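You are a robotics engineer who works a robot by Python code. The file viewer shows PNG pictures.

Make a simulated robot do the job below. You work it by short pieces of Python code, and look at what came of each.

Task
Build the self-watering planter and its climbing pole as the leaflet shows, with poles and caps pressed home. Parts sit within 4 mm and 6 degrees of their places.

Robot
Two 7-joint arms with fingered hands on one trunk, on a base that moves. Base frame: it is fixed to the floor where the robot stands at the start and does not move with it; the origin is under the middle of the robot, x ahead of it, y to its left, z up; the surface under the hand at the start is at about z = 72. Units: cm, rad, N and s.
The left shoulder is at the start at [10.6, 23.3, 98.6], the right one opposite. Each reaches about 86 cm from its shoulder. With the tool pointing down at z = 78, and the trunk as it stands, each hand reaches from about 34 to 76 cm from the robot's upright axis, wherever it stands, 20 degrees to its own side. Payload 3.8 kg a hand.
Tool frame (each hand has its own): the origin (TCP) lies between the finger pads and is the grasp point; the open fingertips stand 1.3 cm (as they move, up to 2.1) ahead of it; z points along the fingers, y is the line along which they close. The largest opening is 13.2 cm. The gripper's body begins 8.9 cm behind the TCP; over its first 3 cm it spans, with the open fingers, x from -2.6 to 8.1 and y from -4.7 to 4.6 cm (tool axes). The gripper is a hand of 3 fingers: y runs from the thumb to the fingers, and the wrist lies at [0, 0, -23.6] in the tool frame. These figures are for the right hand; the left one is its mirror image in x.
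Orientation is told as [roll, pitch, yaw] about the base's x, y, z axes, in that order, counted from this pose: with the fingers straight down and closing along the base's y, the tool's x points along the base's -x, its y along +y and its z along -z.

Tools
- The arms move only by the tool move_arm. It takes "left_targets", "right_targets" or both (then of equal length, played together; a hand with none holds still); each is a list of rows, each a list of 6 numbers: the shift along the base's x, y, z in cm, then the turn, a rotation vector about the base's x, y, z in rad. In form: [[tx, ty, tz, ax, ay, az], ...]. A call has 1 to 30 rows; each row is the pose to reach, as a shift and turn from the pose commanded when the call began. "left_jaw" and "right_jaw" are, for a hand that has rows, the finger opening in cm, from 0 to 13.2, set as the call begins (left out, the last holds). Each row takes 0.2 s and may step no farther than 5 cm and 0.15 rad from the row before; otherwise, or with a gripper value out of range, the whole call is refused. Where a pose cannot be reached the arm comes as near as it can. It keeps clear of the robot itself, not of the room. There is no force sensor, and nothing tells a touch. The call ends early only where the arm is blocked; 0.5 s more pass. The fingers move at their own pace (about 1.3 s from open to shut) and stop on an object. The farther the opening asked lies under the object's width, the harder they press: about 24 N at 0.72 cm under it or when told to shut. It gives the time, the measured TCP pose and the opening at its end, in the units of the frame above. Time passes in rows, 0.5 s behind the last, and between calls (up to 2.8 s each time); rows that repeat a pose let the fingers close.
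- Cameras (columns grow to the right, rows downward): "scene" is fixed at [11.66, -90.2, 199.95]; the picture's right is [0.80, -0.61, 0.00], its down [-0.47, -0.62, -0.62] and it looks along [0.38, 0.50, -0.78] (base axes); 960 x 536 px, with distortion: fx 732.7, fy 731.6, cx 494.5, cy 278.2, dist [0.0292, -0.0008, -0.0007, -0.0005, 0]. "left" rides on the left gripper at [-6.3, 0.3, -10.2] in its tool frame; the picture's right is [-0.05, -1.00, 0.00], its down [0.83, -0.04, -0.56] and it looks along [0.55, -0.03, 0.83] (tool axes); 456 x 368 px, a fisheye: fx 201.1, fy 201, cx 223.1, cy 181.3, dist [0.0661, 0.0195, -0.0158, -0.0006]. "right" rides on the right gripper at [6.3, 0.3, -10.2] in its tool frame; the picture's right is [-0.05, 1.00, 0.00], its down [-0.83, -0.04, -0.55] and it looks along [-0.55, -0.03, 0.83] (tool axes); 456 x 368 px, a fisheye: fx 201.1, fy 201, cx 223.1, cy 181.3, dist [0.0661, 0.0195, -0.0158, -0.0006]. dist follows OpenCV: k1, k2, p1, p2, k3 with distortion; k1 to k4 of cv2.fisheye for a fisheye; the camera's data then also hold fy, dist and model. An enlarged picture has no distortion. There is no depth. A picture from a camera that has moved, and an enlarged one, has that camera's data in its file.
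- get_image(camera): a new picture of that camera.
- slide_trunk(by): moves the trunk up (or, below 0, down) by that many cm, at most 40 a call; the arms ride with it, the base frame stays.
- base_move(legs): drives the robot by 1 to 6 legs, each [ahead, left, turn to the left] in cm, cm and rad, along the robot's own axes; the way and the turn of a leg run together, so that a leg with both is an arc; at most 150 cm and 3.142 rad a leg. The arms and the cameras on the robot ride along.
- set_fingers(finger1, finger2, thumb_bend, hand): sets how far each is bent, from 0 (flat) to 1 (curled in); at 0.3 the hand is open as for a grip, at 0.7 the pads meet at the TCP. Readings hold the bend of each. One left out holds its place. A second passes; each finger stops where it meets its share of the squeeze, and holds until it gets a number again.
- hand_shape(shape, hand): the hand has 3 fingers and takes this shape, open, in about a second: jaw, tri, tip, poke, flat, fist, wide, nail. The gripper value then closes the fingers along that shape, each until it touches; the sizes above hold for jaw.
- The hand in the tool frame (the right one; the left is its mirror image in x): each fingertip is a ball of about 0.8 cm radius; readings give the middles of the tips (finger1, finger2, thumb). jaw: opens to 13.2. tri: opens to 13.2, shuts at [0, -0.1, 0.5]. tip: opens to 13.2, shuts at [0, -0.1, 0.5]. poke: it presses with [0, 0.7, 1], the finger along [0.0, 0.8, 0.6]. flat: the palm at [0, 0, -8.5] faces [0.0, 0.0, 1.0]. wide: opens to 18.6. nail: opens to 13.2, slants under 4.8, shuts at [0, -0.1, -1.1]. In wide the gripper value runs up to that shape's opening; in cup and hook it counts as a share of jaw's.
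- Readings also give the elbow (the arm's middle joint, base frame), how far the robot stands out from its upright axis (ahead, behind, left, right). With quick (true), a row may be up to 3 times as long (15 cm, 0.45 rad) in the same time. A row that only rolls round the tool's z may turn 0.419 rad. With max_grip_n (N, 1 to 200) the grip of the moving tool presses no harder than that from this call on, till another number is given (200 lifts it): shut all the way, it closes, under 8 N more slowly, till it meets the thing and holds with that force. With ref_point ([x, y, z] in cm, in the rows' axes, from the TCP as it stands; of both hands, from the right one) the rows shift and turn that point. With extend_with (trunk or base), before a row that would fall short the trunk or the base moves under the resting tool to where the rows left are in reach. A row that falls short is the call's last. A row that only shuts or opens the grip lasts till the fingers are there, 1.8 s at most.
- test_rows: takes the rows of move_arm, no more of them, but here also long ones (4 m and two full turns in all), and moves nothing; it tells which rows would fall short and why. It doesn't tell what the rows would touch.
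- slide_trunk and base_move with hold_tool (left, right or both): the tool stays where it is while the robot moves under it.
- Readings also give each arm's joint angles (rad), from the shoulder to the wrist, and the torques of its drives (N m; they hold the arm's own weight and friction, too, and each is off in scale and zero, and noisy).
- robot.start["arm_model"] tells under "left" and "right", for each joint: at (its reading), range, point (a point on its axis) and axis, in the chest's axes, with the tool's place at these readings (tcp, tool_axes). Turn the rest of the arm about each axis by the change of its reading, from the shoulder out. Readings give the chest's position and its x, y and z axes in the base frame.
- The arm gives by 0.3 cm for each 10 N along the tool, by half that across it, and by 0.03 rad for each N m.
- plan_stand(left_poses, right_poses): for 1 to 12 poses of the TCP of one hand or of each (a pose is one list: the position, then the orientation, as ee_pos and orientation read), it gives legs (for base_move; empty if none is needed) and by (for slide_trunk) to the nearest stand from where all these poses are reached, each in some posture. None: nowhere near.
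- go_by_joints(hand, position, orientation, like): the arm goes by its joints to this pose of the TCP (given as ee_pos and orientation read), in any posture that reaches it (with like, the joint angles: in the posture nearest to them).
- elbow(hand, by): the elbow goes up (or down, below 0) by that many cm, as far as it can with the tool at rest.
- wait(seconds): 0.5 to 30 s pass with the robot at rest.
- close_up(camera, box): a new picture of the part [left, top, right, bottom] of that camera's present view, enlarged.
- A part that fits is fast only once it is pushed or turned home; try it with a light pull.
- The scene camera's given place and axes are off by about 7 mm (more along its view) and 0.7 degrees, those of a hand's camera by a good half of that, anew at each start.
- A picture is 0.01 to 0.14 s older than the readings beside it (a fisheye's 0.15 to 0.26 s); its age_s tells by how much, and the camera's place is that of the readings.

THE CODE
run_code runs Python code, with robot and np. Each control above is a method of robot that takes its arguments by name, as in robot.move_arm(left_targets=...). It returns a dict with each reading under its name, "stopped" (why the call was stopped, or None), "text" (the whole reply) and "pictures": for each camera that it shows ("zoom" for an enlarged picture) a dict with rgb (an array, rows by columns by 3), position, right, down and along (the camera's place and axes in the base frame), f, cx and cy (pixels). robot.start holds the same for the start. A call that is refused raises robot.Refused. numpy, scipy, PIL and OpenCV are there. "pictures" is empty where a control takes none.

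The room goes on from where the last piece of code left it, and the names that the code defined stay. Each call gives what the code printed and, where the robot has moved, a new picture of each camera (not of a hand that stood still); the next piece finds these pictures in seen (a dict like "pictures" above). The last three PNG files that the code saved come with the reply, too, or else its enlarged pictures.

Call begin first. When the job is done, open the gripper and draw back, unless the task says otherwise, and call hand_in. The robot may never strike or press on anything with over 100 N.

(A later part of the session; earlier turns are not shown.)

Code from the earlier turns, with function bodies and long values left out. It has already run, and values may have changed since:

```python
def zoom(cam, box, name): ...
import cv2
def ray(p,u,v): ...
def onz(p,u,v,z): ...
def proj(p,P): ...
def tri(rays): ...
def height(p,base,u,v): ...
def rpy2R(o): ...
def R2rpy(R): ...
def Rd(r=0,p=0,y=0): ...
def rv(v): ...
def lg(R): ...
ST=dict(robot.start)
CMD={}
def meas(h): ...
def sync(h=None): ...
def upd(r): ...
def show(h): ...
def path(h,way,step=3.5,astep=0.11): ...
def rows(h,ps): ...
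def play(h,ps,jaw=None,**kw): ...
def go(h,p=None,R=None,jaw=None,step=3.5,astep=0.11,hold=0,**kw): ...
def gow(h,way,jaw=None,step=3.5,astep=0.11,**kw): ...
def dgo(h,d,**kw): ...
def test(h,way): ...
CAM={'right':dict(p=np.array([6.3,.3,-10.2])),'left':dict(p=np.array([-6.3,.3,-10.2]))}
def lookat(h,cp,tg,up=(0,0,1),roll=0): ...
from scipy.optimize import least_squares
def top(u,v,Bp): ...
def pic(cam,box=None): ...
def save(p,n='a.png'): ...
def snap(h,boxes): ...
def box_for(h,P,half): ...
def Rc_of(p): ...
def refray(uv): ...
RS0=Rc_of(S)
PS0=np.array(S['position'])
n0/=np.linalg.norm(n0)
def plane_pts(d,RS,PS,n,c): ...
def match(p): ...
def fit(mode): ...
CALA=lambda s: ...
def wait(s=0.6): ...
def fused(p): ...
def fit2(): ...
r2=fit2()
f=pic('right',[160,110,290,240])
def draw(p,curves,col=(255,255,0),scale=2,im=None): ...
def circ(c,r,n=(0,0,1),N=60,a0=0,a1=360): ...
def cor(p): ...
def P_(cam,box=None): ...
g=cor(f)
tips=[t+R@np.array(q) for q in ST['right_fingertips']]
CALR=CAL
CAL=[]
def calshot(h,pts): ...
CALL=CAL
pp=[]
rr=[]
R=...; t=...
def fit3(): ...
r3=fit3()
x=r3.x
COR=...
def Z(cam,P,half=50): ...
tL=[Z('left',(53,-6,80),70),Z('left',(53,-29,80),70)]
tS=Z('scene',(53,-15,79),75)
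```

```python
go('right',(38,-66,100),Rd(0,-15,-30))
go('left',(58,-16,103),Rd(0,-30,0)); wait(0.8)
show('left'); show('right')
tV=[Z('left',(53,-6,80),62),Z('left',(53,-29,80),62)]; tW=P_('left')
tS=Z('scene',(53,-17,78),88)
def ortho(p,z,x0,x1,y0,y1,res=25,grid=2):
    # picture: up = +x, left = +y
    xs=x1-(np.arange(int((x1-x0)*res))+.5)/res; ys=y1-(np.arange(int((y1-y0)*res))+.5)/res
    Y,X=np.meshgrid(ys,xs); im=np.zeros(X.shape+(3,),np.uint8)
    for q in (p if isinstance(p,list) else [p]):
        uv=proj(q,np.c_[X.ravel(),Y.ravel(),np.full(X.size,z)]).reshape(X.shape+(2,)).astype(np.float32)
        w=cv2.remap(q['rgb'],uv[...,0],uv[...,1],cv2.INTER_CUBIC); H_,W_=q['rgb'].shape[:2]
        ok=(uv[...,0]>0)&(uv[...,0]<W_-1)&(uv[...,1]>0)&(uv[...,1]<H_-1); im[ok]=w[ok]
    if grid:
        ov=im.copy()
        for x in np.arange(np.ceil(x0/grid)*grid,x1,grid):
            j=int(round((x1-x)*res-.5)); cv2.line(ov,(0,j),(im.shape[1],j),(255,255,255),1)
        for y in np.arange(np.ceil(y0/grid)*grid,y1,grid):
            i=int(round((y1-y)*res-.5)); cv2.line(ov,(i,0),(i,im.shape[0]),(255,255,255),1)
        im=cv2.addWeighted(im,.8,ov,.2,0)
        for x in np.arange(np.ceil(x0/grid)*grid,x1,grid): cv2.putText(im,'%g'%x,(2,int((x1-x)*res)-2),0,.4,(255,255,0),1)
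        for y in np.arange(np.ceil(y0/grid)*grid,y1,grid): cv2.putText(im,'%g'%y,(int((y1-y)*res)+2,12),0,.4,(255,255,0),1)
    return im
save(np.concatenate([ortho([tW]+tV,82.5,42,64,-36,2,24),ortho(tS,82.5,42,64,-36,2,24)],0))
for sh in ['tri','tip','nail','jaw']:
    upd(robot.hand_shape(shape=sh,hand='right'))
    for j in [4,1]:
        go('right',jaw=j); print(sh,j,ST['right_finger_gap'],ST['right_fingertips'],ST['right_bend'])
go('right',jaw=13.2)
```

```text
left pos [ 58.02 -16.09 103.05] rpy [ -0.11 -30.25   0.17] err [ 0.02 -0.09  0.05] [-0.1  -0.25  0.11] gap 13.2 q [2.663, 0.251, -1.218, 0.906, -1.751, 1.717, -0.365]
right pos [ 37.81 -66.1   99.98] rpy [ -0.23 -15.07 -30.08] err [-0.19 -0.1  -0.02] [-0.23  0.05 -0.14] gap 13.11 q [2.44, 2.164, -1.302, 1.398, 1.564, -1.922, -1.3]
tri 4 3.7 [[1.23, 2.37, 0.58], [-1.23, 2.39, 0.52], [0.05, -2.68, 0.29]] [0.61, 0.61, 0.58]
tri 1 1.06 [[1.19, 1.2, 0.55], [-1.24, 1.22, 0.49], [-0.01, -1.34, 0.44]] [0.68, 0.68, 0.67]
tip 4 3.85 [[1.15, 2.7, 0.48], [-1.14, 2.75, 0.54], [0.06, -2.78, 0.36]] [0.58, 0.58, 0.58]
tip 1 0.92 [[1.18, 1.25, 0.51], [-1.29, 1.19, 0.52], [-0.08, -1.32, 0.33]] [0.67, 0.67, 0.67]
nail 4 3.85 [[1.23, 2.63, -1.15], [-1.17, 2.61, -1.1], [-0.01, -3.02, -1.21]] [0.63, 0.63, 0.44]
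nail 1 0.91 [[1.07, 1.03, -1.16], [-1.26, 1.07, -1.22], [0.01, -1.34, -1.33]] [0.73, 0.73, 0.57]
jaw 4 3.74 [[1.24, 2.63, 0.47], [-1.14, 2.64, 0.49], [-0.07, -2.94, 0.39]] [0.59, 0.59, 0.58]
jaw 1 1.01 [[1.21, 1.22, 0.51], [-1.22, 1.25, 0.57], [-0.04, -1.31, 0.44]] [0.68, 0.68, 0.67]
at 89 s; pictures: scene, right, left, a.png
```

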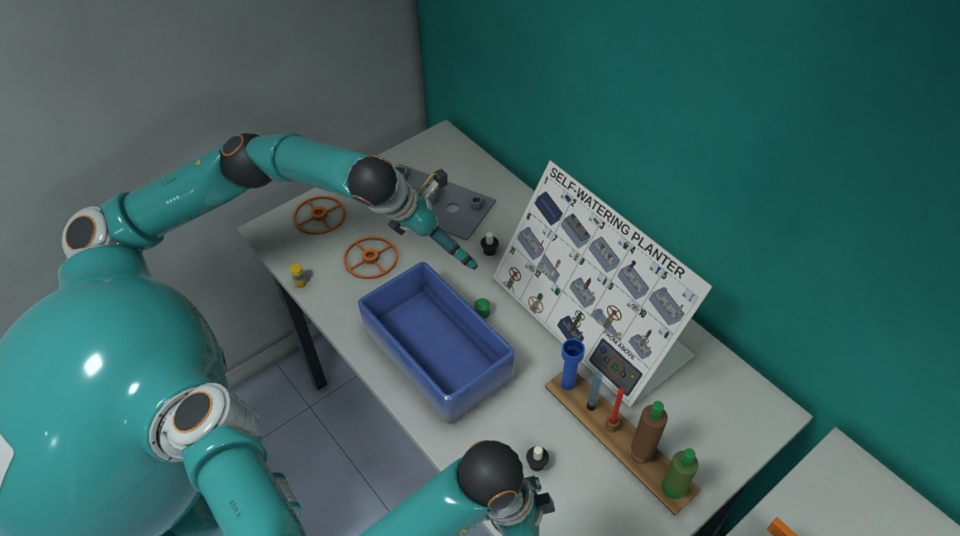

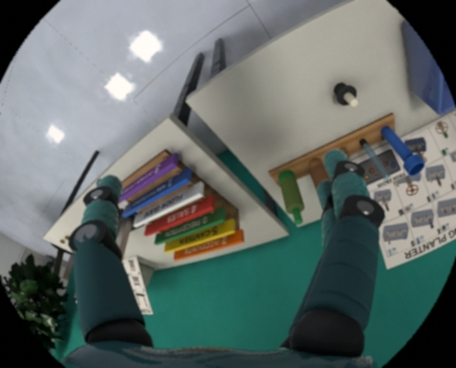

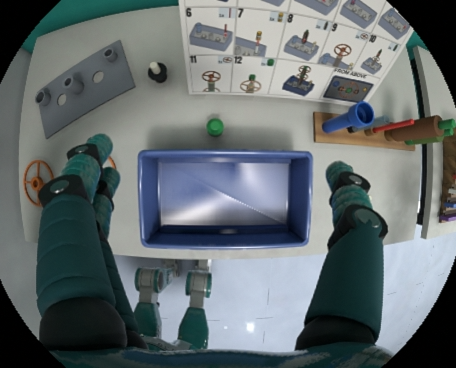

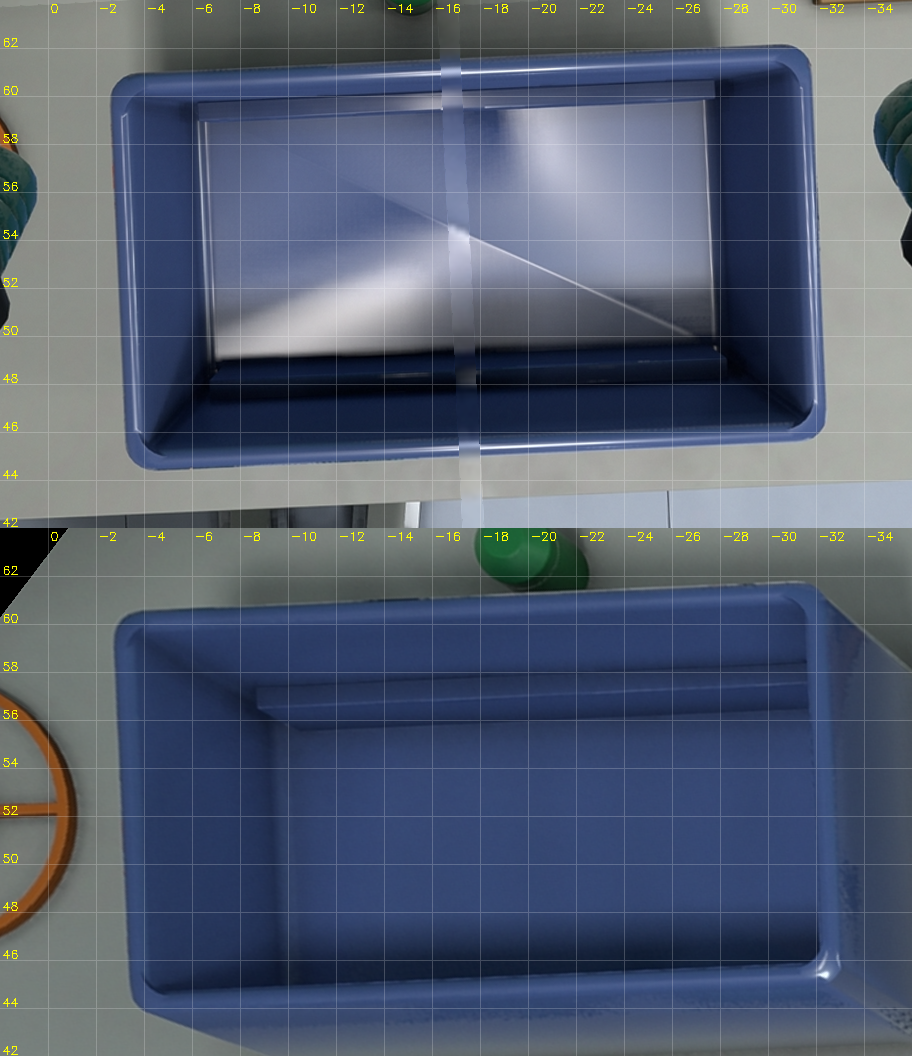

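```python
sPl=Z('scene',(76,19,73),50); sW1=Z('scene',(71,-8,74),45); sRg=Z('scene',(47,20,73),62); sRk=Z('scene',(68,-54,80),100); sW2=Z('scene',(53,-49,74),45)
go('left',(70,-4,96),Rd(0,-35,0)); wait(0.8)
lW1=[Z('left',(77.5,-2,75),38)]; lG=[Z('left',(66,-15,74),38)]; lPl=[Z('left',(77,17,73),70)]
go('left',(76,19,94),Rd(0,-38,24)); wait(0.8); show('left')
lPl+=[P_('left'),Z('left',(73,27,73),52),Z('left',(79,12,73),52)]; lW1.append(Z('left',(77.5,-2,75),38))
save(np.concatenate([ortho(lPl[1:],72.6,60,92,0,38,18),ortho(sPl,72.6,60,92,0,38,18)],1),'a.png')
save(np.concatenate([lW1[0]['rgb'],lW1[1]['rgb'],lG[0]['rgb']],1),'b.png')
```

```text
left pos [76.13 18.89 94.05] rpy [  0.11 -37.87  23.89] err [ 0.13 -0.11  0.05] [ 0.03  0.15 -0.04] gap 13.2 q [2.327, 0.888, -1.354, 1.168, -1.988, 1.506, -0.375]
at 94 s; pictures: scene, left, a.png, b.png
```

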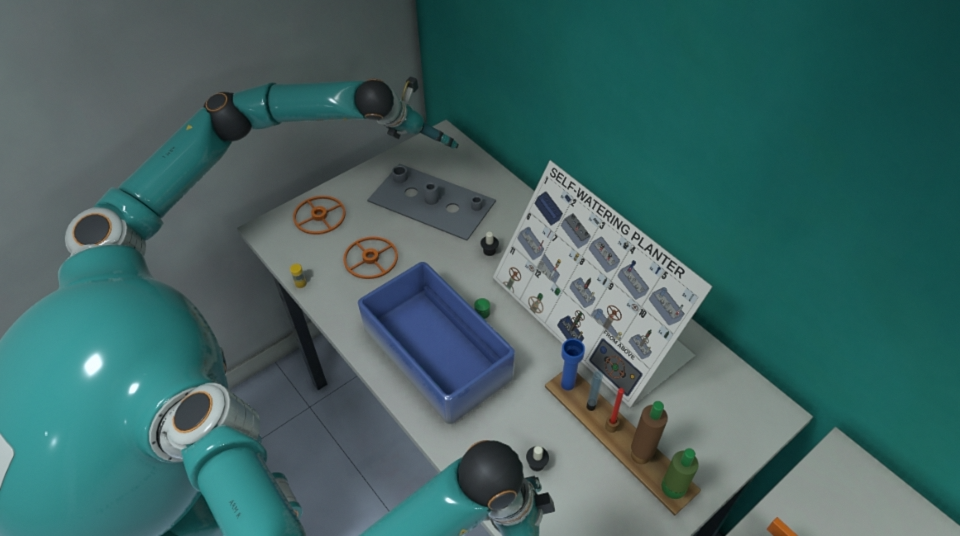

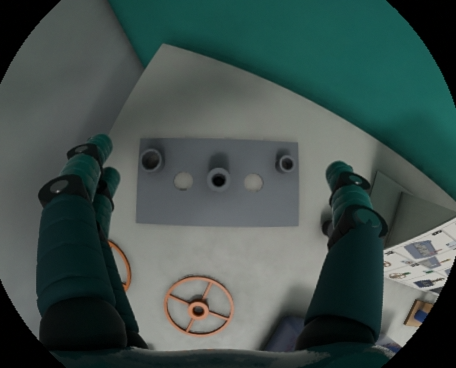

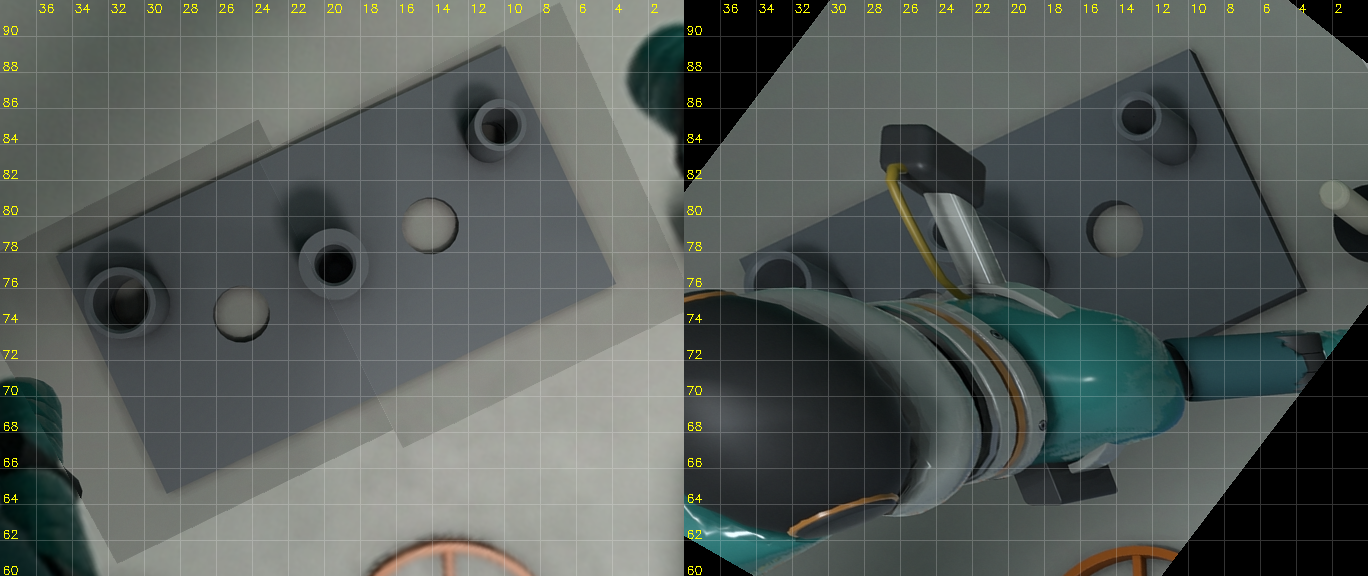

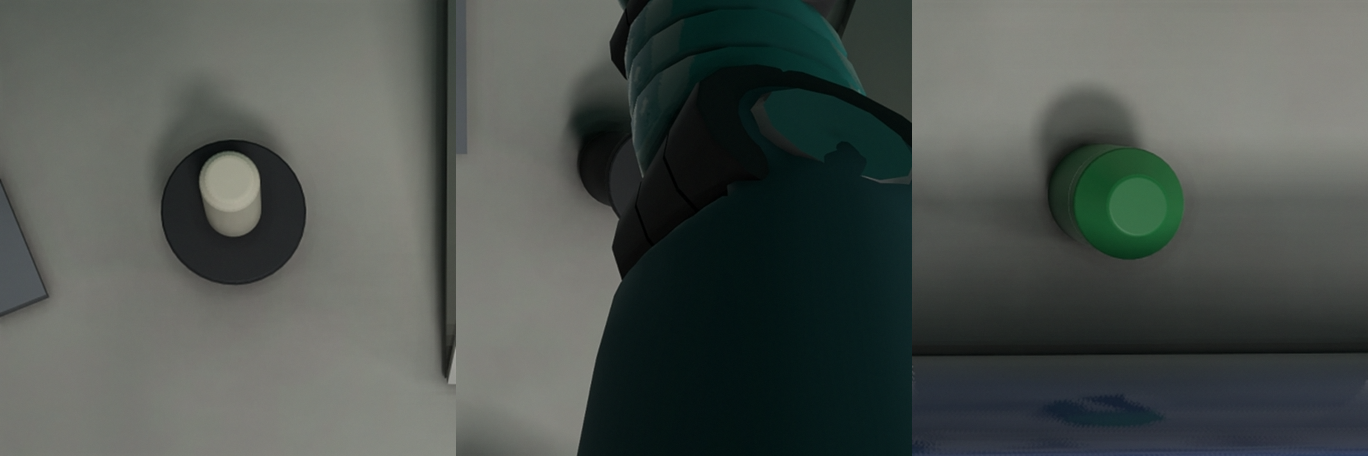

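```python
from scipy.ndimage import map_coordinates, gaussian_filter
def seg(a,b,N=20,t0=0.0,t1=1.0):
    a=np.array(a,float);b=np.array(b,float); return a+np.outer(np.linspace(t0,t1,N),b-a)
def sil(p,a,b,r,N=16,r2=None):
    a=np.array(a,float);b=np.array(b,float); n=(b-a)/np.linalg.norm(b-a); v=p['position']-a; v-=n*(v@n); d=np.linalg.norm(v); v/=d; w=np.cross(n,v)
    c=min(r/d,.99); s=np.sqrt(1-c*c); r2=r if r2 is None else r2
    return [seg(a+r*(c*v+k*s*w),b+r2*(c*v+k*s*w),N) for k in (1,-1)]
def arc(p,c,r,near=True,n=(0,0,1),span=75,N=20):
    c=np.array(c,float);n=np.array(n,float);n/=np.linalg.norm(n); v=p['position']-c; v-=n*(v@n); v/=np.linalg.norm(v); v=v if near else -v; w=np.cross(n,v)
    a=np.radians(np.linspace(-span,span,N)); return c+r*(np.outer(np.cos(a),v)+np.outer(np.sin(a),w))
def edges(p,C,k,thr=2.0):
    if 'lab' not in p: p['lab']=[gaussian_filter(c.astype(np.float32),0.8) for c in cv2.split(cv2.cvtColor(p['rgb'],cv2.COLOR_RGB2LAB))]
    uv=proj(p,C); t=np.gradient(uv,axis=0); t/=np.linalg.norm(t,axis=1,keepdims=True)+1e-9; n=np.c_[-t[:,1],t[:,0]]
    s=np.arange(-k-1,k+1.01,0.5); G=0
    for ch,wt in zip(p['lab'],(1,1.5,1.5)):
        pr=0
        for o in (-1.5,0,1.5):
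            q=uv[:,None]+s[None,:,None]*n[:,None]+o*t[:,None]
            pr=pr+map_coordinates(ch,[q[...,1],q[...,0]],order=1,mode='nearest')/3
        G=G+(wt*(pr[:,2:]-pr[:,:-2]))**2
    G=np.sqrt(G); s=s[1:-1]; Gw=G*(1-0.5*(s/(k+1))**2); i=Gw[:,1:-1].argmax(1)+1; j=np.arange(len(C))
    a,b,c=G[j,i-1],G[j,i],G[j,i+1]; den=a-2*b+c; d=np.clip(0.5*(a-c)/np.where(np.abs(den)<1e-6,-1e-6,den),-1,1)*0.5
    H_,W_=p['rgb'].shape[:2]
    ok=(b>thr)&(i>1)&(i<len(s)-2)&(uv[:,0]>2)&(uv[:,0]<W_-3)&(uv[:,1]>2)&(uv[:,1]<H_-3)
    return uv+(s[i]+d)[:,None]*n,n,ok
def efit(model,x0,pics,ks=(0.35,0.2,0.1,0.06),free=None,prior=None,quiet=False,thr=2.0):
    # model(x,p)->curves ; x dict of floats ; ks search half-width in cm
    x=dict(x0); free=list(x0) if free is None else free
    for k in ks:
        obs=[]
        for p in pics:
            Cs=model(x,p); o=[]
            for C in Cs:
                sc=p['f']/np.linalg.norm(C.mean(0)-p['position']); o.append(edges(p,C,max(2,int(round(k*sc))),thr)+(sc,))
            obs.append(o)
        def res(v):
            y=dict(x); y.update(zip(free,v)); out=[]
            for p,o in zip(pics,obs):
                Cs=model(y,p)
                if not Cs: continue
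                UV=np.split(proj(p,np.concatenate(Cs)),np.cumsum([len(C) for C in Cs])[:-1])
                for uv,(e,n,ok,sc) in zip(UV,o): out.append((((uv-e)*n).sum(1)/sc)[ok])
            out.append(np.array([(y[kk]-x0[kk])*0.1/(prior[kk] if prior and kk in prior else 30) for kk in free]))
            return np.concatenate(out)
        r=least_squares(res,[x[kk] for kk in free],loss='cauchy',f_scale=max(0.02,k/4)); x.update(zip(free,map(float,r.x)))
    if not quiet: print({k:round(x[k],3) for k in free},'n',len(r.fun),'med %.3f'%np.median(np.abs(r.fun)),'in %.2f'%np.mean(np.abs(r.fun)<0.04))
    return x
def over(model,x,pics,name='a.png',scale=1,hmax=None,cols=3):
    ims=[draw(p,model(x,p),scale=scale) for p in pics]; tile(ims,name,cols)
def tile(ims,name='a.png',cols=3):
    ims=[i['rgb'] if isinstance(i,dict) else i for i in ims]
    rws=[]
    for k in range(0,len(ims),cols):
        g=ims[k:k+cols]; H_=max(i.shape[0] for i in g); rws.append(np.concatenate([np.pad(i,((0,H_-i.shape[0]),(0,0),(0,0))) for i in g],1))
    W_=max(r.shape[1] for r in rws); save(np.concatenate([np.pad(r,((0,0),(0,W_-r.shape[1]),(0,0))) for r in rws],0),name)
def crop(p,P,hw,hh=None):
    hh=hh or hw; u,v=proj(p,P)[0]; H_,W_=p['rgb'].shape[:2]; u0=int(np.clip(u-hw,0,max(0,W_-2*hw))); v0=int(np.clip(v-hh,0,max(0,H_-2*hh)))
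    q={k:v for k,v in p.items() if k!='lab'}; q['rgb']=np.ascontiguousarray(p['rgb'][v0:v0+2*hh,u0:u0+2*hw]); q['cx']=p['cx']-u0; q['cy']=p['cy']-v0; return q
def Rz(d): return rv([0,0,np.radians(d)])
def plate(x,p):
    R=Rz(x['a'])@rv(np.radians([x.get('rx',0),x.get('ry',0),0])); c=np.array([x['x'],x['y'],x['z']]); T=lambda *v:c+R@np.array(v,float); n=R[:,2]
    w,l=x['w'],x['l']; K=[T(w,l,0),T(w,-l,0),T(-w,-l,0),T(-w,l,0)]
    Cs=[seg(K[i],K[(i+1)%4],30,.03,.97) for i in range(4)]
    for s in (1,-1): Cs.append(circ(T(0,s*x['hy'],0),x['hr'],n,30))
    Cs+=[circ(T(0,0,x['ch']),x['cr'],n,40),circ(T(0,0,x['ch']),x['ci'],n,30)]
    Cs+=[circ(T(x['bx'],x['by'],x['bh']),x['br'],n,40),circ(T(x['bx'],x['by'],x['bh']),x['bi'],n,30)]
    Cs+=[circ(T(x['sx'],x['sy'],x['sh']),x['sr'],n,40),circ(T(x['sx'],x['sy'],x['sh']),x['si'],n,30)]
    return Cs
sPl=Z('scene',(77,19,73),45)
PL=dict(x=77.0,y=19.4,z=72.6,a=25,w=7.25,l=13.75,hy=5.8,hr=1.55,ch=4.1,cr=1.7,ci=1.0,bx=3.0,by=10.7,bh=2.5,br=1.85,bi=1.45,sx=3,sy=-10.7,sh=2.5,sr=1.35,si=.92)
pv=[lPl[0],lPl[2],lPl[3]]
PL=efit(plate,PL,pv,ks=(.4,.25,.15,.08))
over(plate,PL,pv+[sPl])
```

```text
{'x': 76.997, 'y': 19.336, 'z': 72.508, 'a': 25.061, 'w': 7.318, 'l': 13.827, 'hy': 5.814, 'hr': 1.577, 'ch': 4.562, 'cr': 1.688, 'ci': 0.926, 'bx': 2.922, 'by': 10.81, 'bh': 2.611, 'br': 1.84, 'bi': 1.509, 'sx': 2.975, 'sy': -10.753, 'sh': 2.534, 'sr': 1.345, 'si': 0.928} n 729 med 0.012 in 0.71
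at 94 s; pictures: a.png
```

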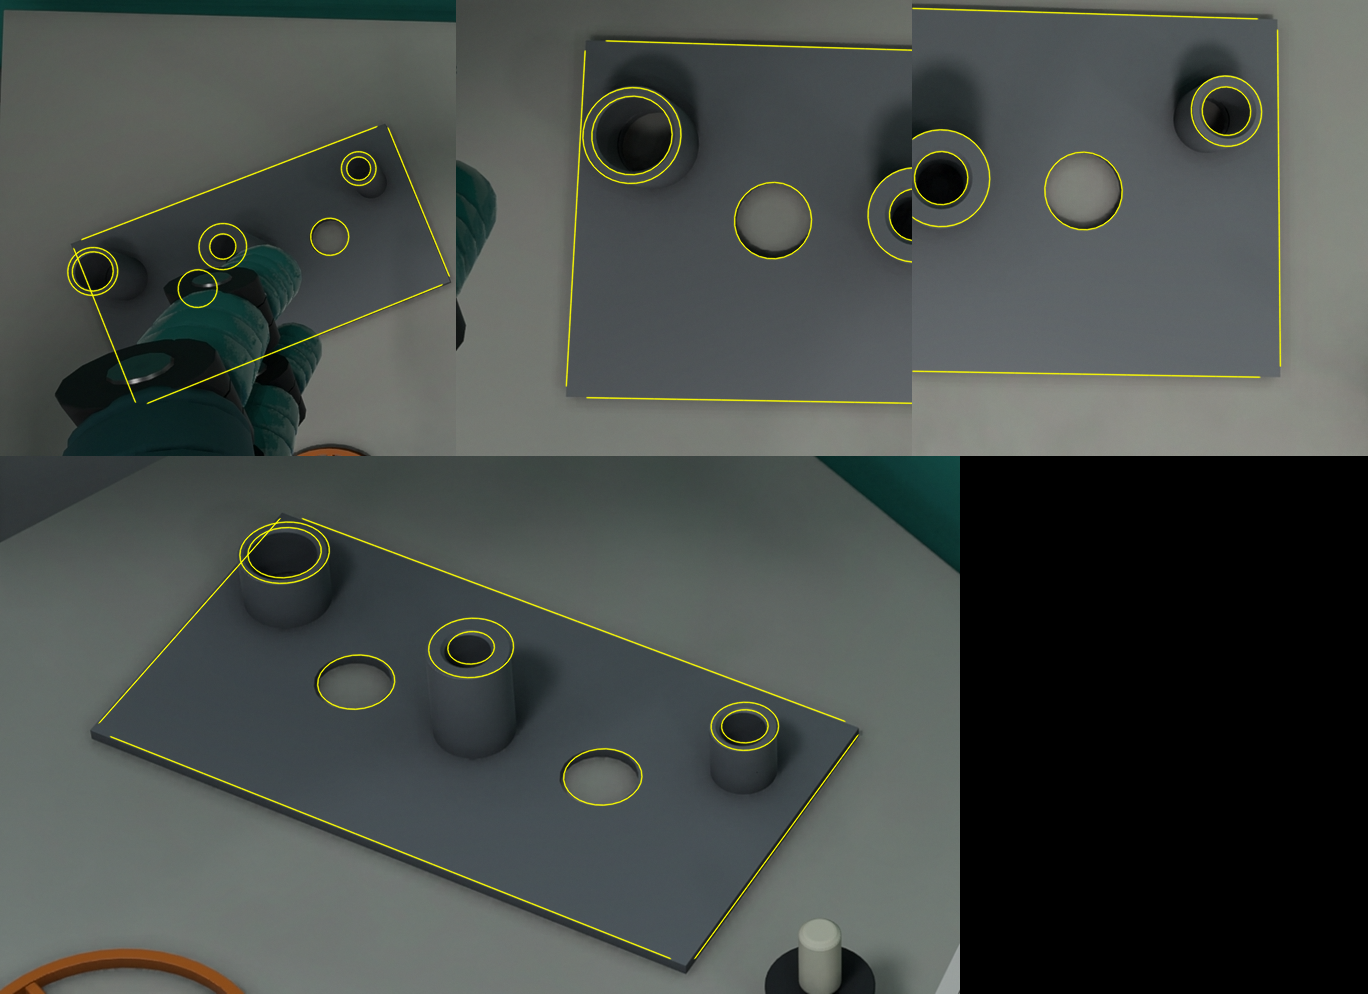

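```python
PL=efit(plate,PL,pv+[sPl],ks=(.15,.08,.06))
def tub(x,p):
    R=Rz(x['a']); c=np.array([x['x'],x['y'],0]); T=lambda *v:c+R@np.array(v,float)
    w,l,h,rr=x['w'],x['l'],x['h'],0.35
    K=[T(w-rr,l-rr,h-rr),T(w-rr,-l+rr,h-rr),T(-w+rr,-l+rr,h-rr),T(-w+rr,l-rr,h-rr)]; Cs=[]
    cam=R.T@(p['position']-c)
    outs=[R@[1,0,0],R@[0,-1,0],R@[-1,0,0],R@[0,1,0]]
    for i in range(4):
        a,b=K[i],K[(i+1)%4]; S2=sil(p,a+(b-a)*.06,a+(b-a)*.94,rr,30)
        if (p['position']-a)@outs[i]<0: Cs.append(max(S2,key=lambda s:s[0]@outs[i]))
    for s in (1,-1):
        if p['cam']=='scene' and s<0: continue
        t1=0.7 if p['cam']=='scene' else .95
        Cs.append(seg(T(s*x['li'],13,x['lz']),T(s*x['li'],-13,x['lz']),30,.05,t1))
        Cs.append(seg(T(s*x['lo'],13,x['lz']),T(s*x['lo'],-13,x['lz']),30,.05,t1))
    return Cs
TB=dict(x=53.3,y=-17.5,a=2.5,w=8.3,l=14.7,h=82.3,li=6.4,lo=7.5,lz=75.8)
TB=efit(tub,TB,tV+tL+[tS],ks=(.3,.2,.1,.06))
over(tub,TB,tV+[tL[0],tS,tL[1]])
```

```text
{'x': 76.999, 'y': 19.34, 'z': 72.429, 'a': 25.084, 'w': 7.336, 'l': 13.856, 'hy': 5.842, 'hr': 1.571, 'ch': 4.538, 'cr': 1.697, 'ci': 0.93, 'bx': 2.938, 'by': 10.834, 'bh': 2.66, 'br': 1.843, 'bi': 1.515, 'sx': 2.963, 'sy': -10.753, 'sh': 2.611, 'sr': 1.344, 'si': 0.928} n 962 med 0.019 in 0.69
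{'x': 53.262, 'y': -17.515, 'a': 2.57, 'w': 8.245, 'l': 15.041, 'h': 81.958, 'li': 6.322, 'lo': 7.451, 'lz': 75.858} n 520 med 0.019 in 0.69
at 94 s; pictures: a.png
```

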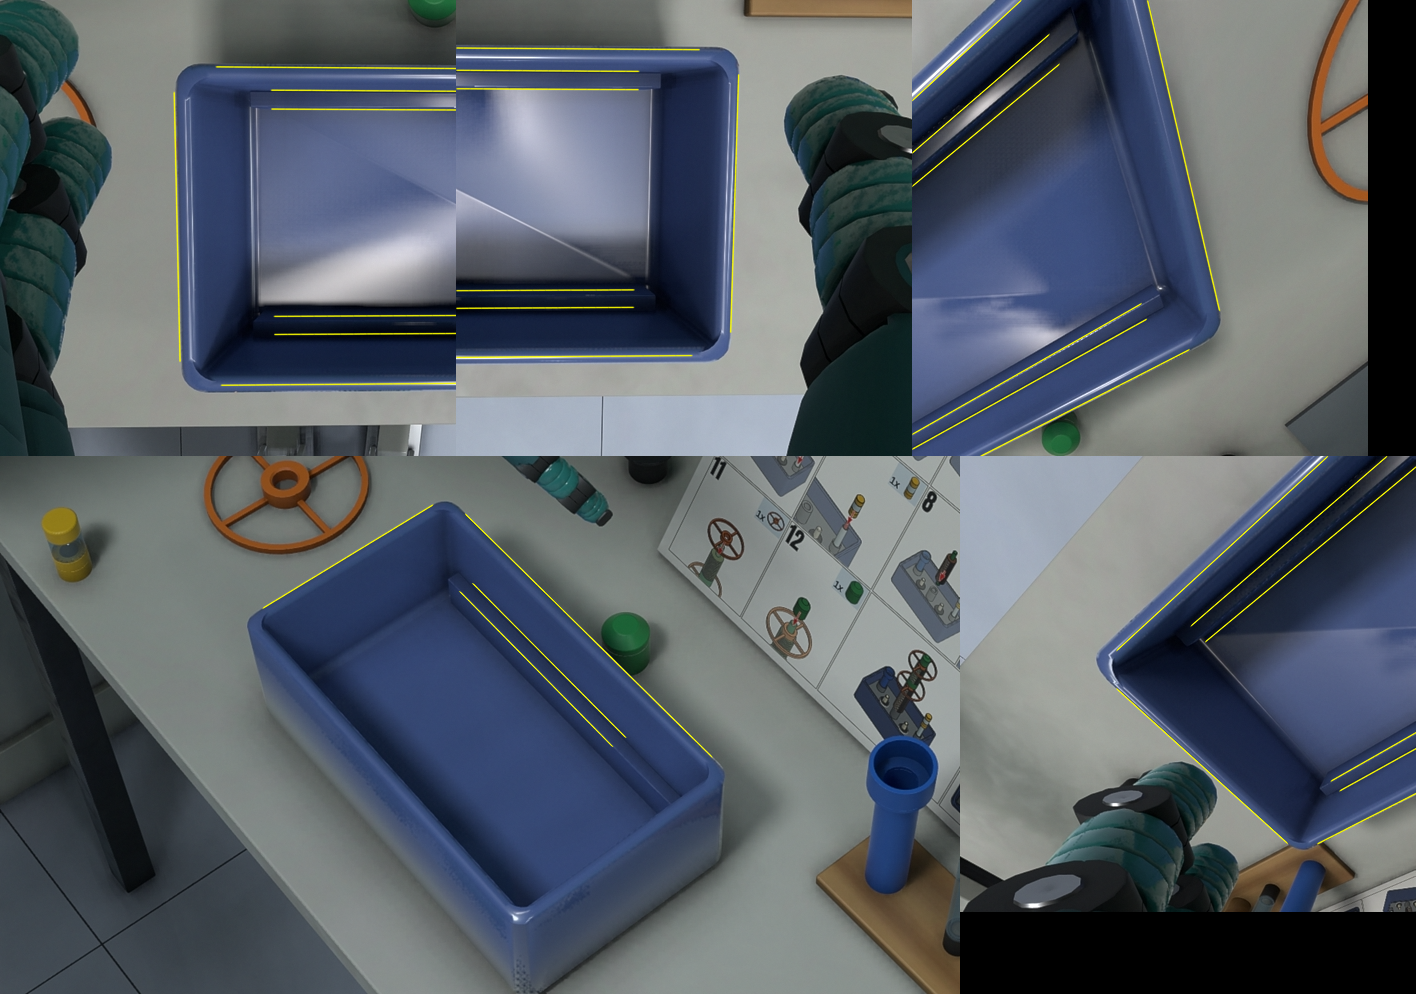

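```python
TB.update(w=8.45,x=53.15); TB=efit(tub,TB,tV+tL+[tS],ks=(.12,.08,.06))
def wick(x,p):
    c=np.array([x['x'],x['y'],x['z']]); e=np.array([0,0,1.])
    Cs=[arc(p,c+e*x['fh'],x['fr'],True,span=130,N=40)]+sil(p,c+e*(x['fh']+.6),c+e*(x['th']-.4),x['wr'])+[arc(p,c+e*x['fh'],x['wr'],True),arc(p,c+e*(x['th']-.15),x['wr']-.03,False)]
    if p['cam']=='scene': Cs+=[arc(p,c,x['cr'],True)]
    return Cs
sW1=Z('scene',(72,-8,74),45)
W1=dict(x=78.3,y=-1.7,z=72,fh=3.4,fr=2.0,th=6.3,wr=.75,cr=1.4)
W1=efit(wick,W1,[lW1[0],sW1],free=['x','y','fh','fr','th','wr','cr'])
def gcap(x,p):
    c=np.array([x['x'],x['y'],x['z']]); e=np.array([0,0,1.])
    return [circ(c+e*x['h'],x['tr']),arc(p,c+e*x['sh'],x['r'],False),arc(p,c,x['r'],True)]+sil(p,c+e*.2,c+e*(x['sh']-.1),x['r'])
GC=dict(x=66.3,y=-14.8,z=72,h=3.8,sh=3.2,tr=.8,r=1.6)
GC=efit(gcap,GC,[lG[0],sW1],free=['x','y','h','sh','tr','r'])
tile([draw(crop(lW1[0],(78.3,-1.7,75),110),wick(W1,lW1[0])),draw(crop(sW1,(78.3,-1.7,75),110),wick(W1,sW1)),draw(crop(lG[0],(66.3,-14.8,74),110),gcap(GC,lG[0])),draw(crop(sW1,(66.3,-14.8,74),110),gcap(GC,sW1))],cols=4)
r=robot.plan_stand(left_poses=[[77,19.3,75.5,0,0,.436],[77,19.3,90,0,0,.436],[53.2,-17.5,92,0,0,.044],[53.2,-17.5,79,0,0,.044],[78.3,-1.7,77,0,0,0]]); print(r['text'])
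print(ST['stands out'],ST['chest position'],ST['trunk travel left (down, up)'],ST['robot x, y, heading'])
```

```text
{'x': 53.101, 'y': -17.522, 'a': 2.572, 'w': 8.431, 'l': 15.039, 'h': 81.963, 'li': 6.496, 'lo': 7.433, 'lz': 75.782} n 512 med 0.021 in 0.72
{'x': 78.263, 'y': -2.032, 'fh': 3.195, 'fr': 2.093, 'th': 6.166, 'wr': 0.794, 'cr': 1.378} n 210 med 0.009 in 0.85
{'x': 66.575, 'y': -14.856, 'h': 3.835, 'sh': 2.989, 'tr': 0.876, 'r': 1.694} n 247 med 0.013 in 0.85
legs: [[22.5, -7.5, 0.0]]
by: 0.0
[80.8, 29.4, 38.9, 74.1] [5.79, 0.04, 97.83] [-27.5, 20.7] [0.34, 0.06, 0.001]
at 94 s; pictures: scene, a.png
```

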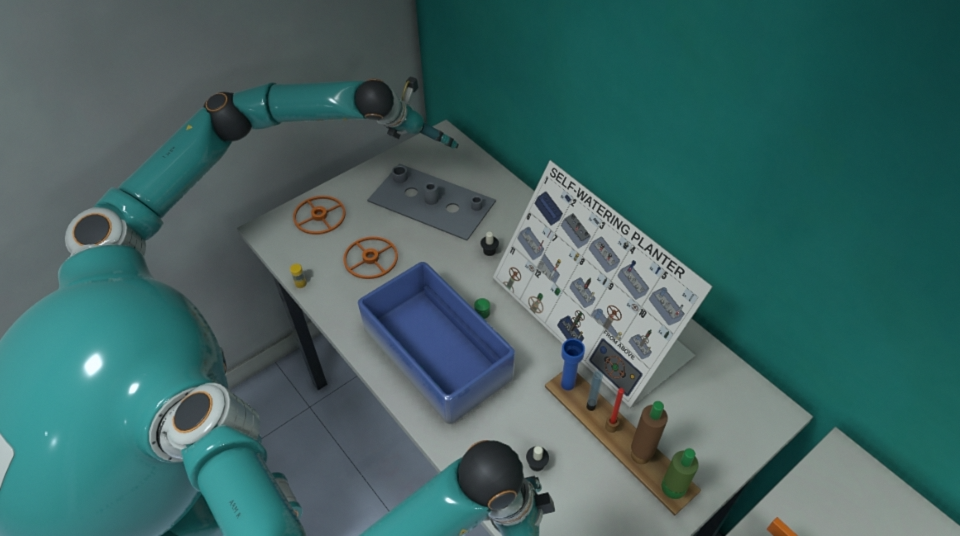

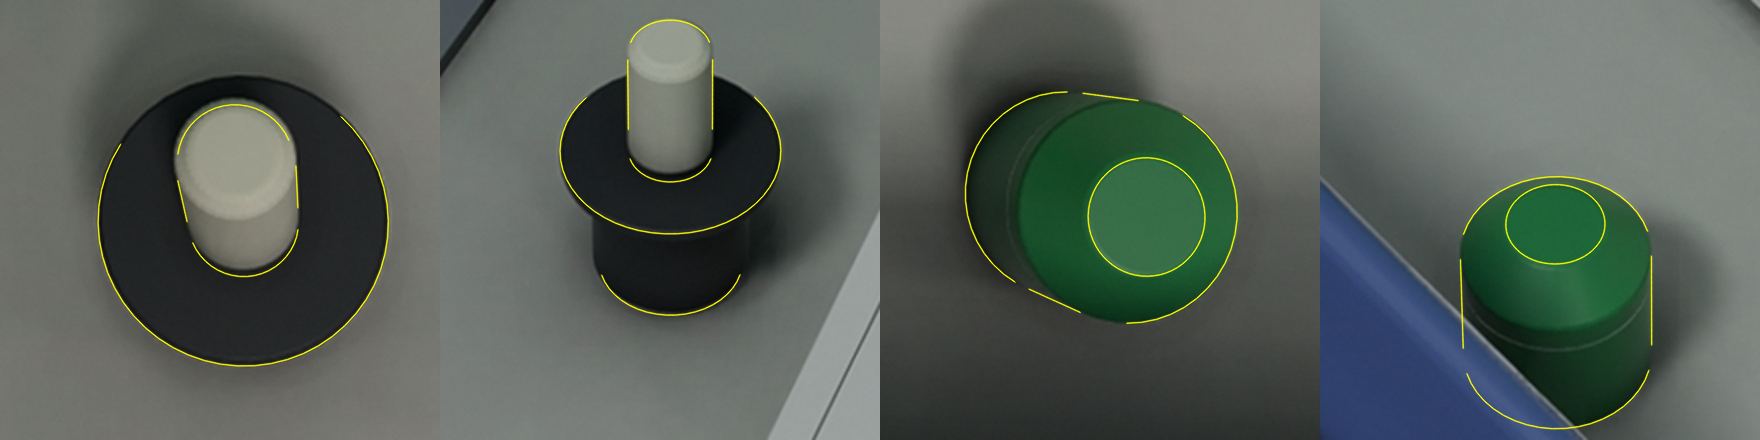

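```python
go('left',(50,15,97),Rd(0,-30,0)); wait(0.8)
lR=[Z('left',(52,8,73),50),Z('left',(50,29,73),50)]; lY=[Z('left',(39,16,75),38)]
r=upd(robot.base_move(legs=[[12,0,0]])); wait(0.8); sync()
print(ST['robot x, y, heading'],ST['chest position'],ST['stands out']); show('left'); show('right')
print(test('left',[((77,19.3,88),Rd(0,0,25)),((77,19.3,75.5),Rd(0,0,25)),((70,15,90),Rd(0,0,20)),((53.2,-17.5,90),Rd(0,0,2.5)),((53.2,-17.5,79),Rd(0,0,2.5)),((60,-10,92),Rd(0,0,2.5)),((78.3,-2,84),Rd(0,0,0)),((78.3,-2,77),Rd(0,0,0))]))
go('left',(70,4,96),Rd(0,-35,0)); wait(0.8)
q1=Z('left',(78.3,-2,75),38); q2=Z('left',(77,17,73),70); q3=Z('left',(66.6,-15,74),38)
efit(wick,W1,[q1],free=['x','y']); efit(plate,PL,[q2],free=['x','y','z','a']); efit(gcap,GC,[q3],free=['x','y'])
tile([draw(q1,wick(W1,q1),scale=1),draw(q2,plate(PL,q2),scale=1)])
```

```text
[11.99, -0.01, -0.003] [18.15, 0.06, 97.94] [52.4, 29.4, 50.3, 74.1]
left pos [62.22 14.98 97.07] rpy [ -0.06 -29.97   0.06] err [0. 0. 0.] [0. 0. 0.] gap 13.2 q [2.379, 1.311, -1.112, 2.169, -1.555, 1.7, -0.171]
right pos [ 50.04 -66.13  99.97] rpy [ -0.34 -15.01 -30.31] err [0. 0. 0.] [0. 0. 0.] gap 13.08 q [2.44, 2.164, -1.302, 1.398, 1.564, -1.92, -1.299]
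every row is in reach
left fingertips at the last pose, as now bent (base frame): [[79.5, 5.4, 76.4], [77.1, 5.4, 76.4], [78.3, -9.5, 76.4]]
{'x': 78.338, 'y': -2.078} n 109 med 0.013 in 0.98
{'x': 76.872, 'y': 19.339, 'z': 72.639, 'a': 24.988} n 309 med 0.032 in 0.57
{'x': 66.579, 'y': -14.899} n 121 med 0.018 in 0.83
at 101 s; pictures: scene, right, left, a.png
```

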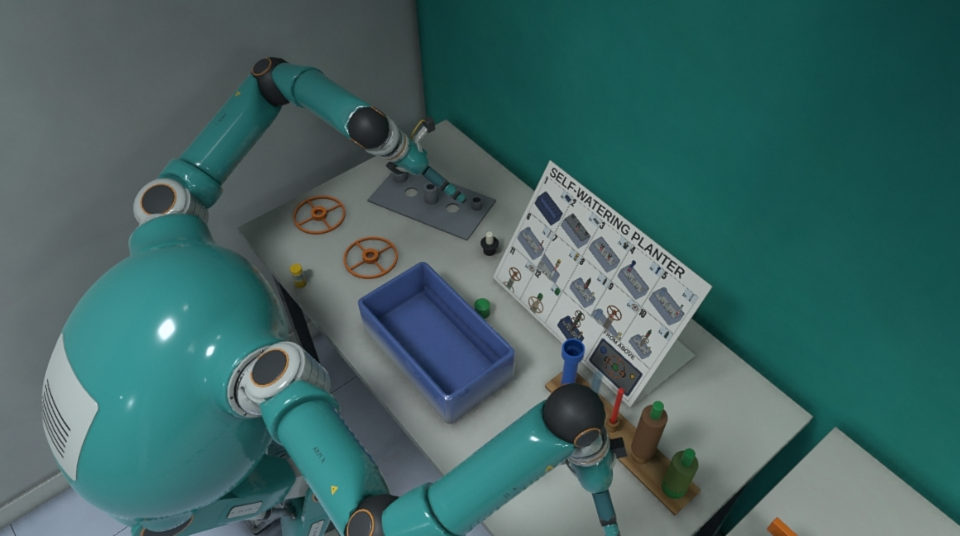

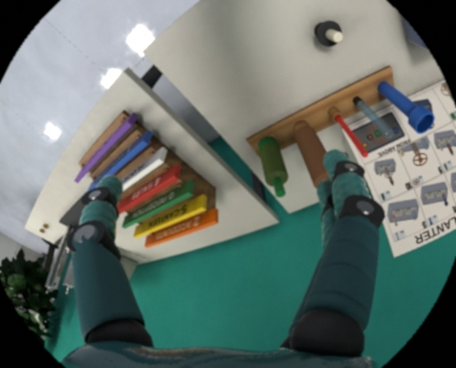

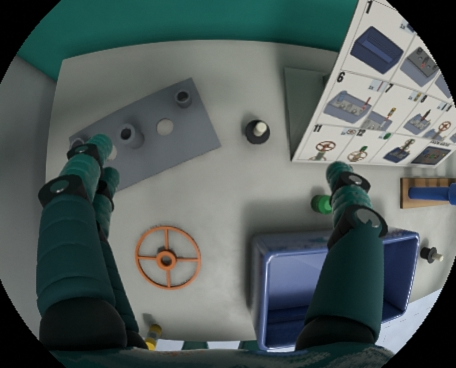

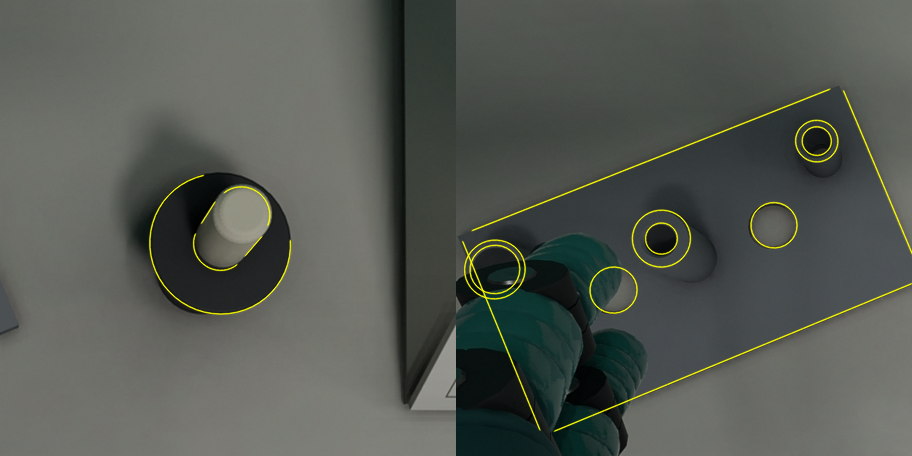

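```python
go('left',(53.5,-17.5,97),Rd(0,-32,2.5)); wait(0.8); show('left')
tV2=[P_('left',[120,110,235,260]),P_('left',[215,110,330,260])]
tS2=Z('scene',(53,-17,78),88)
def outer(x,p):
    return tub(x,p)[:4] if p['cam']!='scene' else tub(x,p)[:2]
a=efit(outer,TB,tV2,free=['x','y','a','w','l'],ks=(.15,.1,.06))
a=efit(outer,TB,tV,free=['x','y','a','w','l'],ks=(.15,.1,.06))
a=efit(outer,TB,tV+tV2+tL+[tS2],free=['x','y','a','w','l','h'],ks=(.15,.1,.06))
b=efit(tub,a,tV+tV2+tL+[tS2],free=['li','lo','lz'],ks=(.15,.1,.06))
over(tub,b,tV2,scale=2)
```

```text
left pos [ 53.6  -17.62  96.66] rpy [  0.06 -32.26   2.41] err [ 0.1  -0.12 -0.34] [ 0.06 -0.26 -0.06] gap 13.2 q [2.704, 0.271, -1.258, 1.553, -1.609, 1.789, 0.314]
{'x': 53.078, 'y': -17.547, 'a': 2.529, 'w': 8.458, 'l': 14.963} n 136 med 0.012 in 0.91
{'x': 53.175, 'y': -17.562, 'a': 2.567, 'w': 8.504, 'l': 14.994} n 122 med 0.009 in 0.93
{'x': 53.081, 'y': -17.582, 'a': 2.568, 'w': 8.613, 'l': 15.199, 'h': 81.512} n 391 med 0.021 in 0.74
{'li': 6.598, 'lo': 7.512, 'lz': 75.602} n 729 med 0.017 in 0.75
at 104 s; pictures: scene, left, a.png
```

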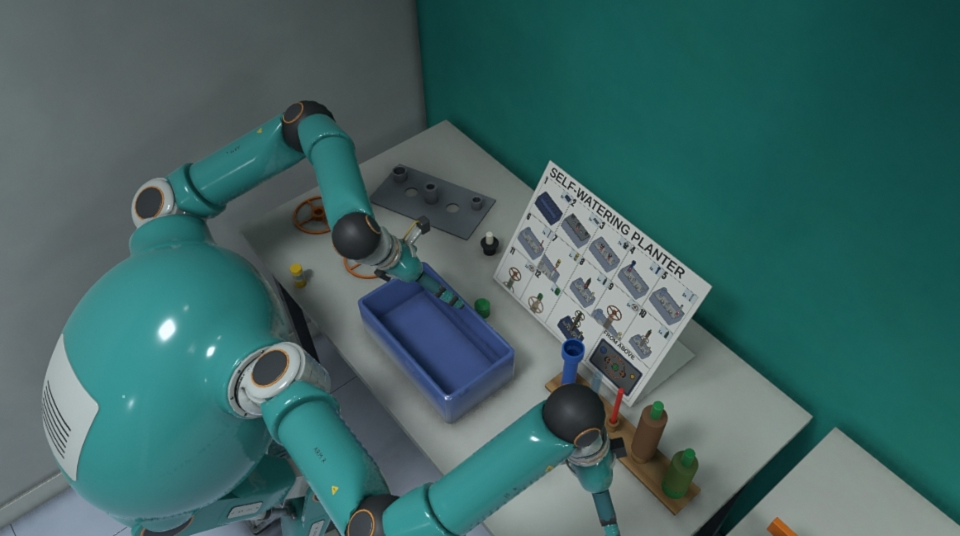

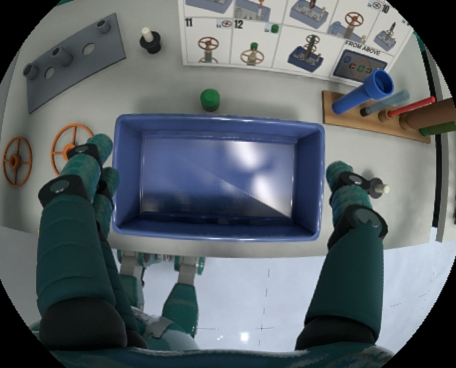

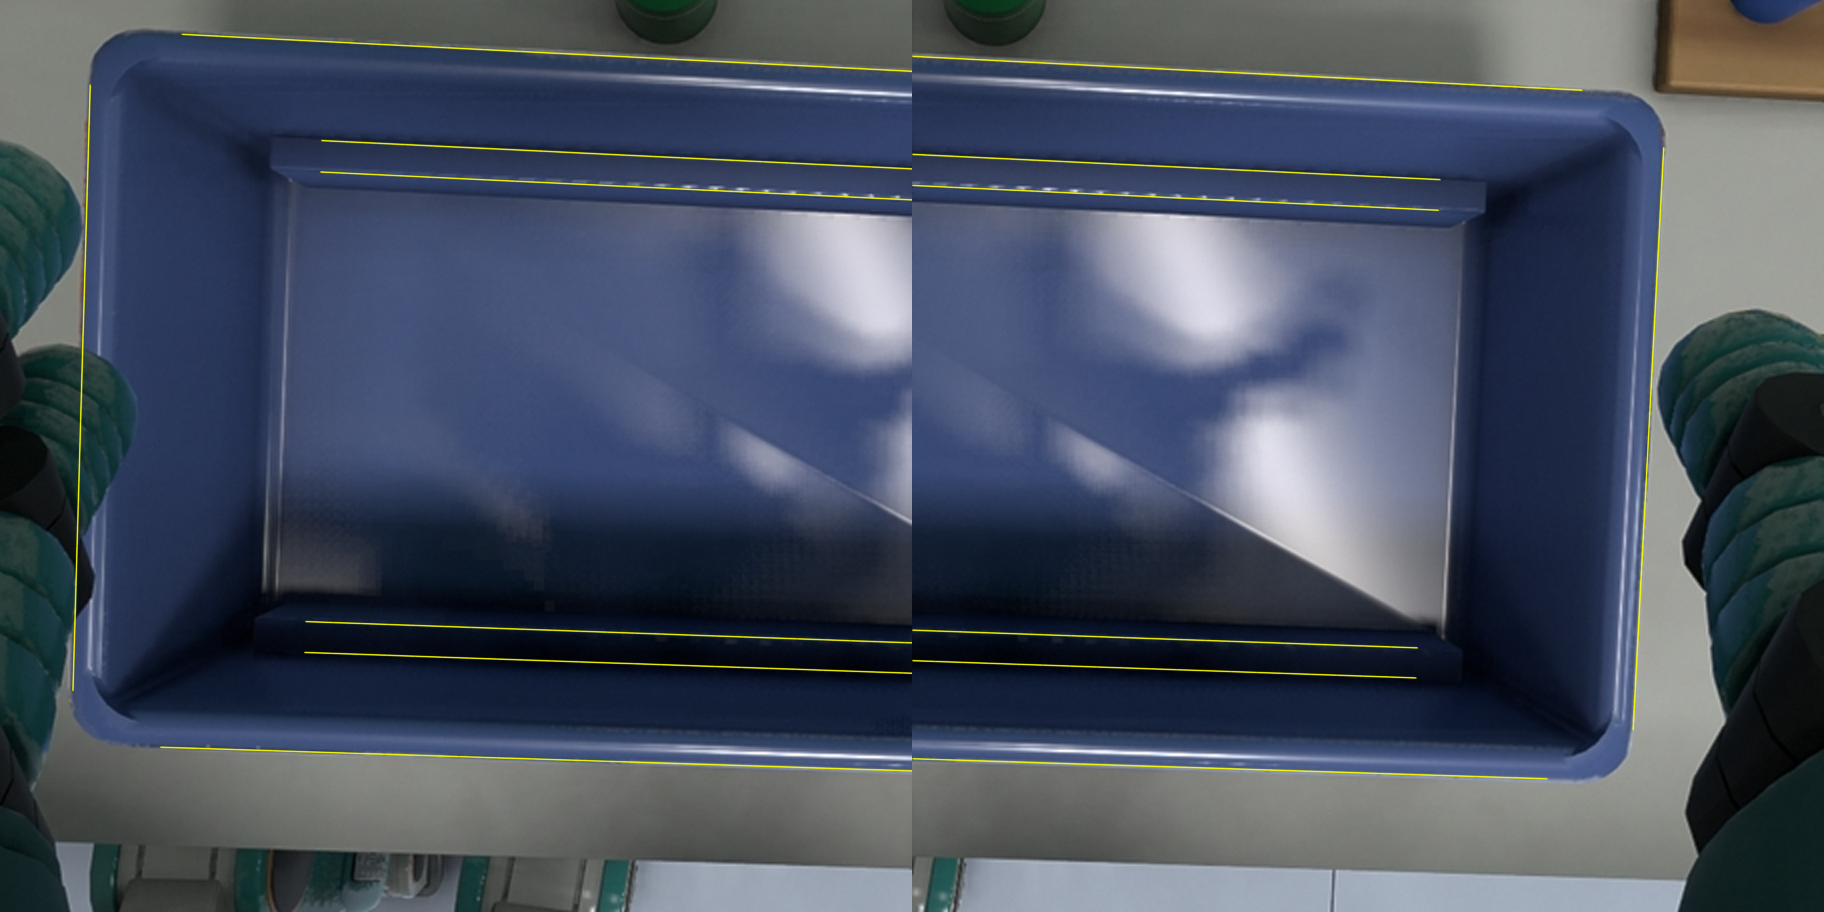

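```python
TB=b; TB.update(x=53.12,y=-17.57,a=2.56)
def settle(h,g=0.5,t=0.6):
    wait(t); c=P_(h); p,R=c['tool']; p0,Ra=CMD[h]
    e=p-p0; w=lg(R@Ra.T); print('settle',h,p,np.degrees(R2rpy(R)),'err',e,np.degrees(w),'gap',ST[h+'_finger_gap'])
    CMD[h]=(p0+g*e,rv(g*w)@Ra); return c
Rg=Rd(0,0,25.05); sock=np.array([77.0,19.34,76.1]); pg=sock-Rg@[0,0.15,0]
gow('left',[((62,5,95),Rd(0,-10,15)),(pg+[0,0,8],Rg)],jaw=6.5); settle('left')
go('left',pg+[0,0,4],Rg,step=2); settle('left')
go('left',pg,Rg,step=1.5); c=settle('left')
q=Z('left',(77,19.3,75),85); s=Z('scene',(77,19.3,76),45)
efit(plate,PL,[q],free=['x','y','z','a'])
tile([draw(q,plate(PL,q),scale=1),s])
```

```text
settle left [77.07 19.11 83.92] [-0.08 -0.01 24.99] err [ 0.01 -0.09 -0.18] [-0.07 -0.04 -0.06] gap 6.48
settle left [77.11 19.17 80.27] [-0.12  0.04 25.  ] err [ 0.04 -0.03  0.17] [-0.12 -0.01 -0.05] gap 6.48
settle left [77.05 19.23 75.97] [-0.13 -0.09 24.99] err [-0.02  0.02 -0.13] [-0.08 -0.14 -0.06] gap 6.48
{'x': 76.985, 'y': 19.328, 'z': 72.489, 'a': 24.987} n 98 med 0.014 in 0.85
at 111 s; pictures: scene, left, a.png
```

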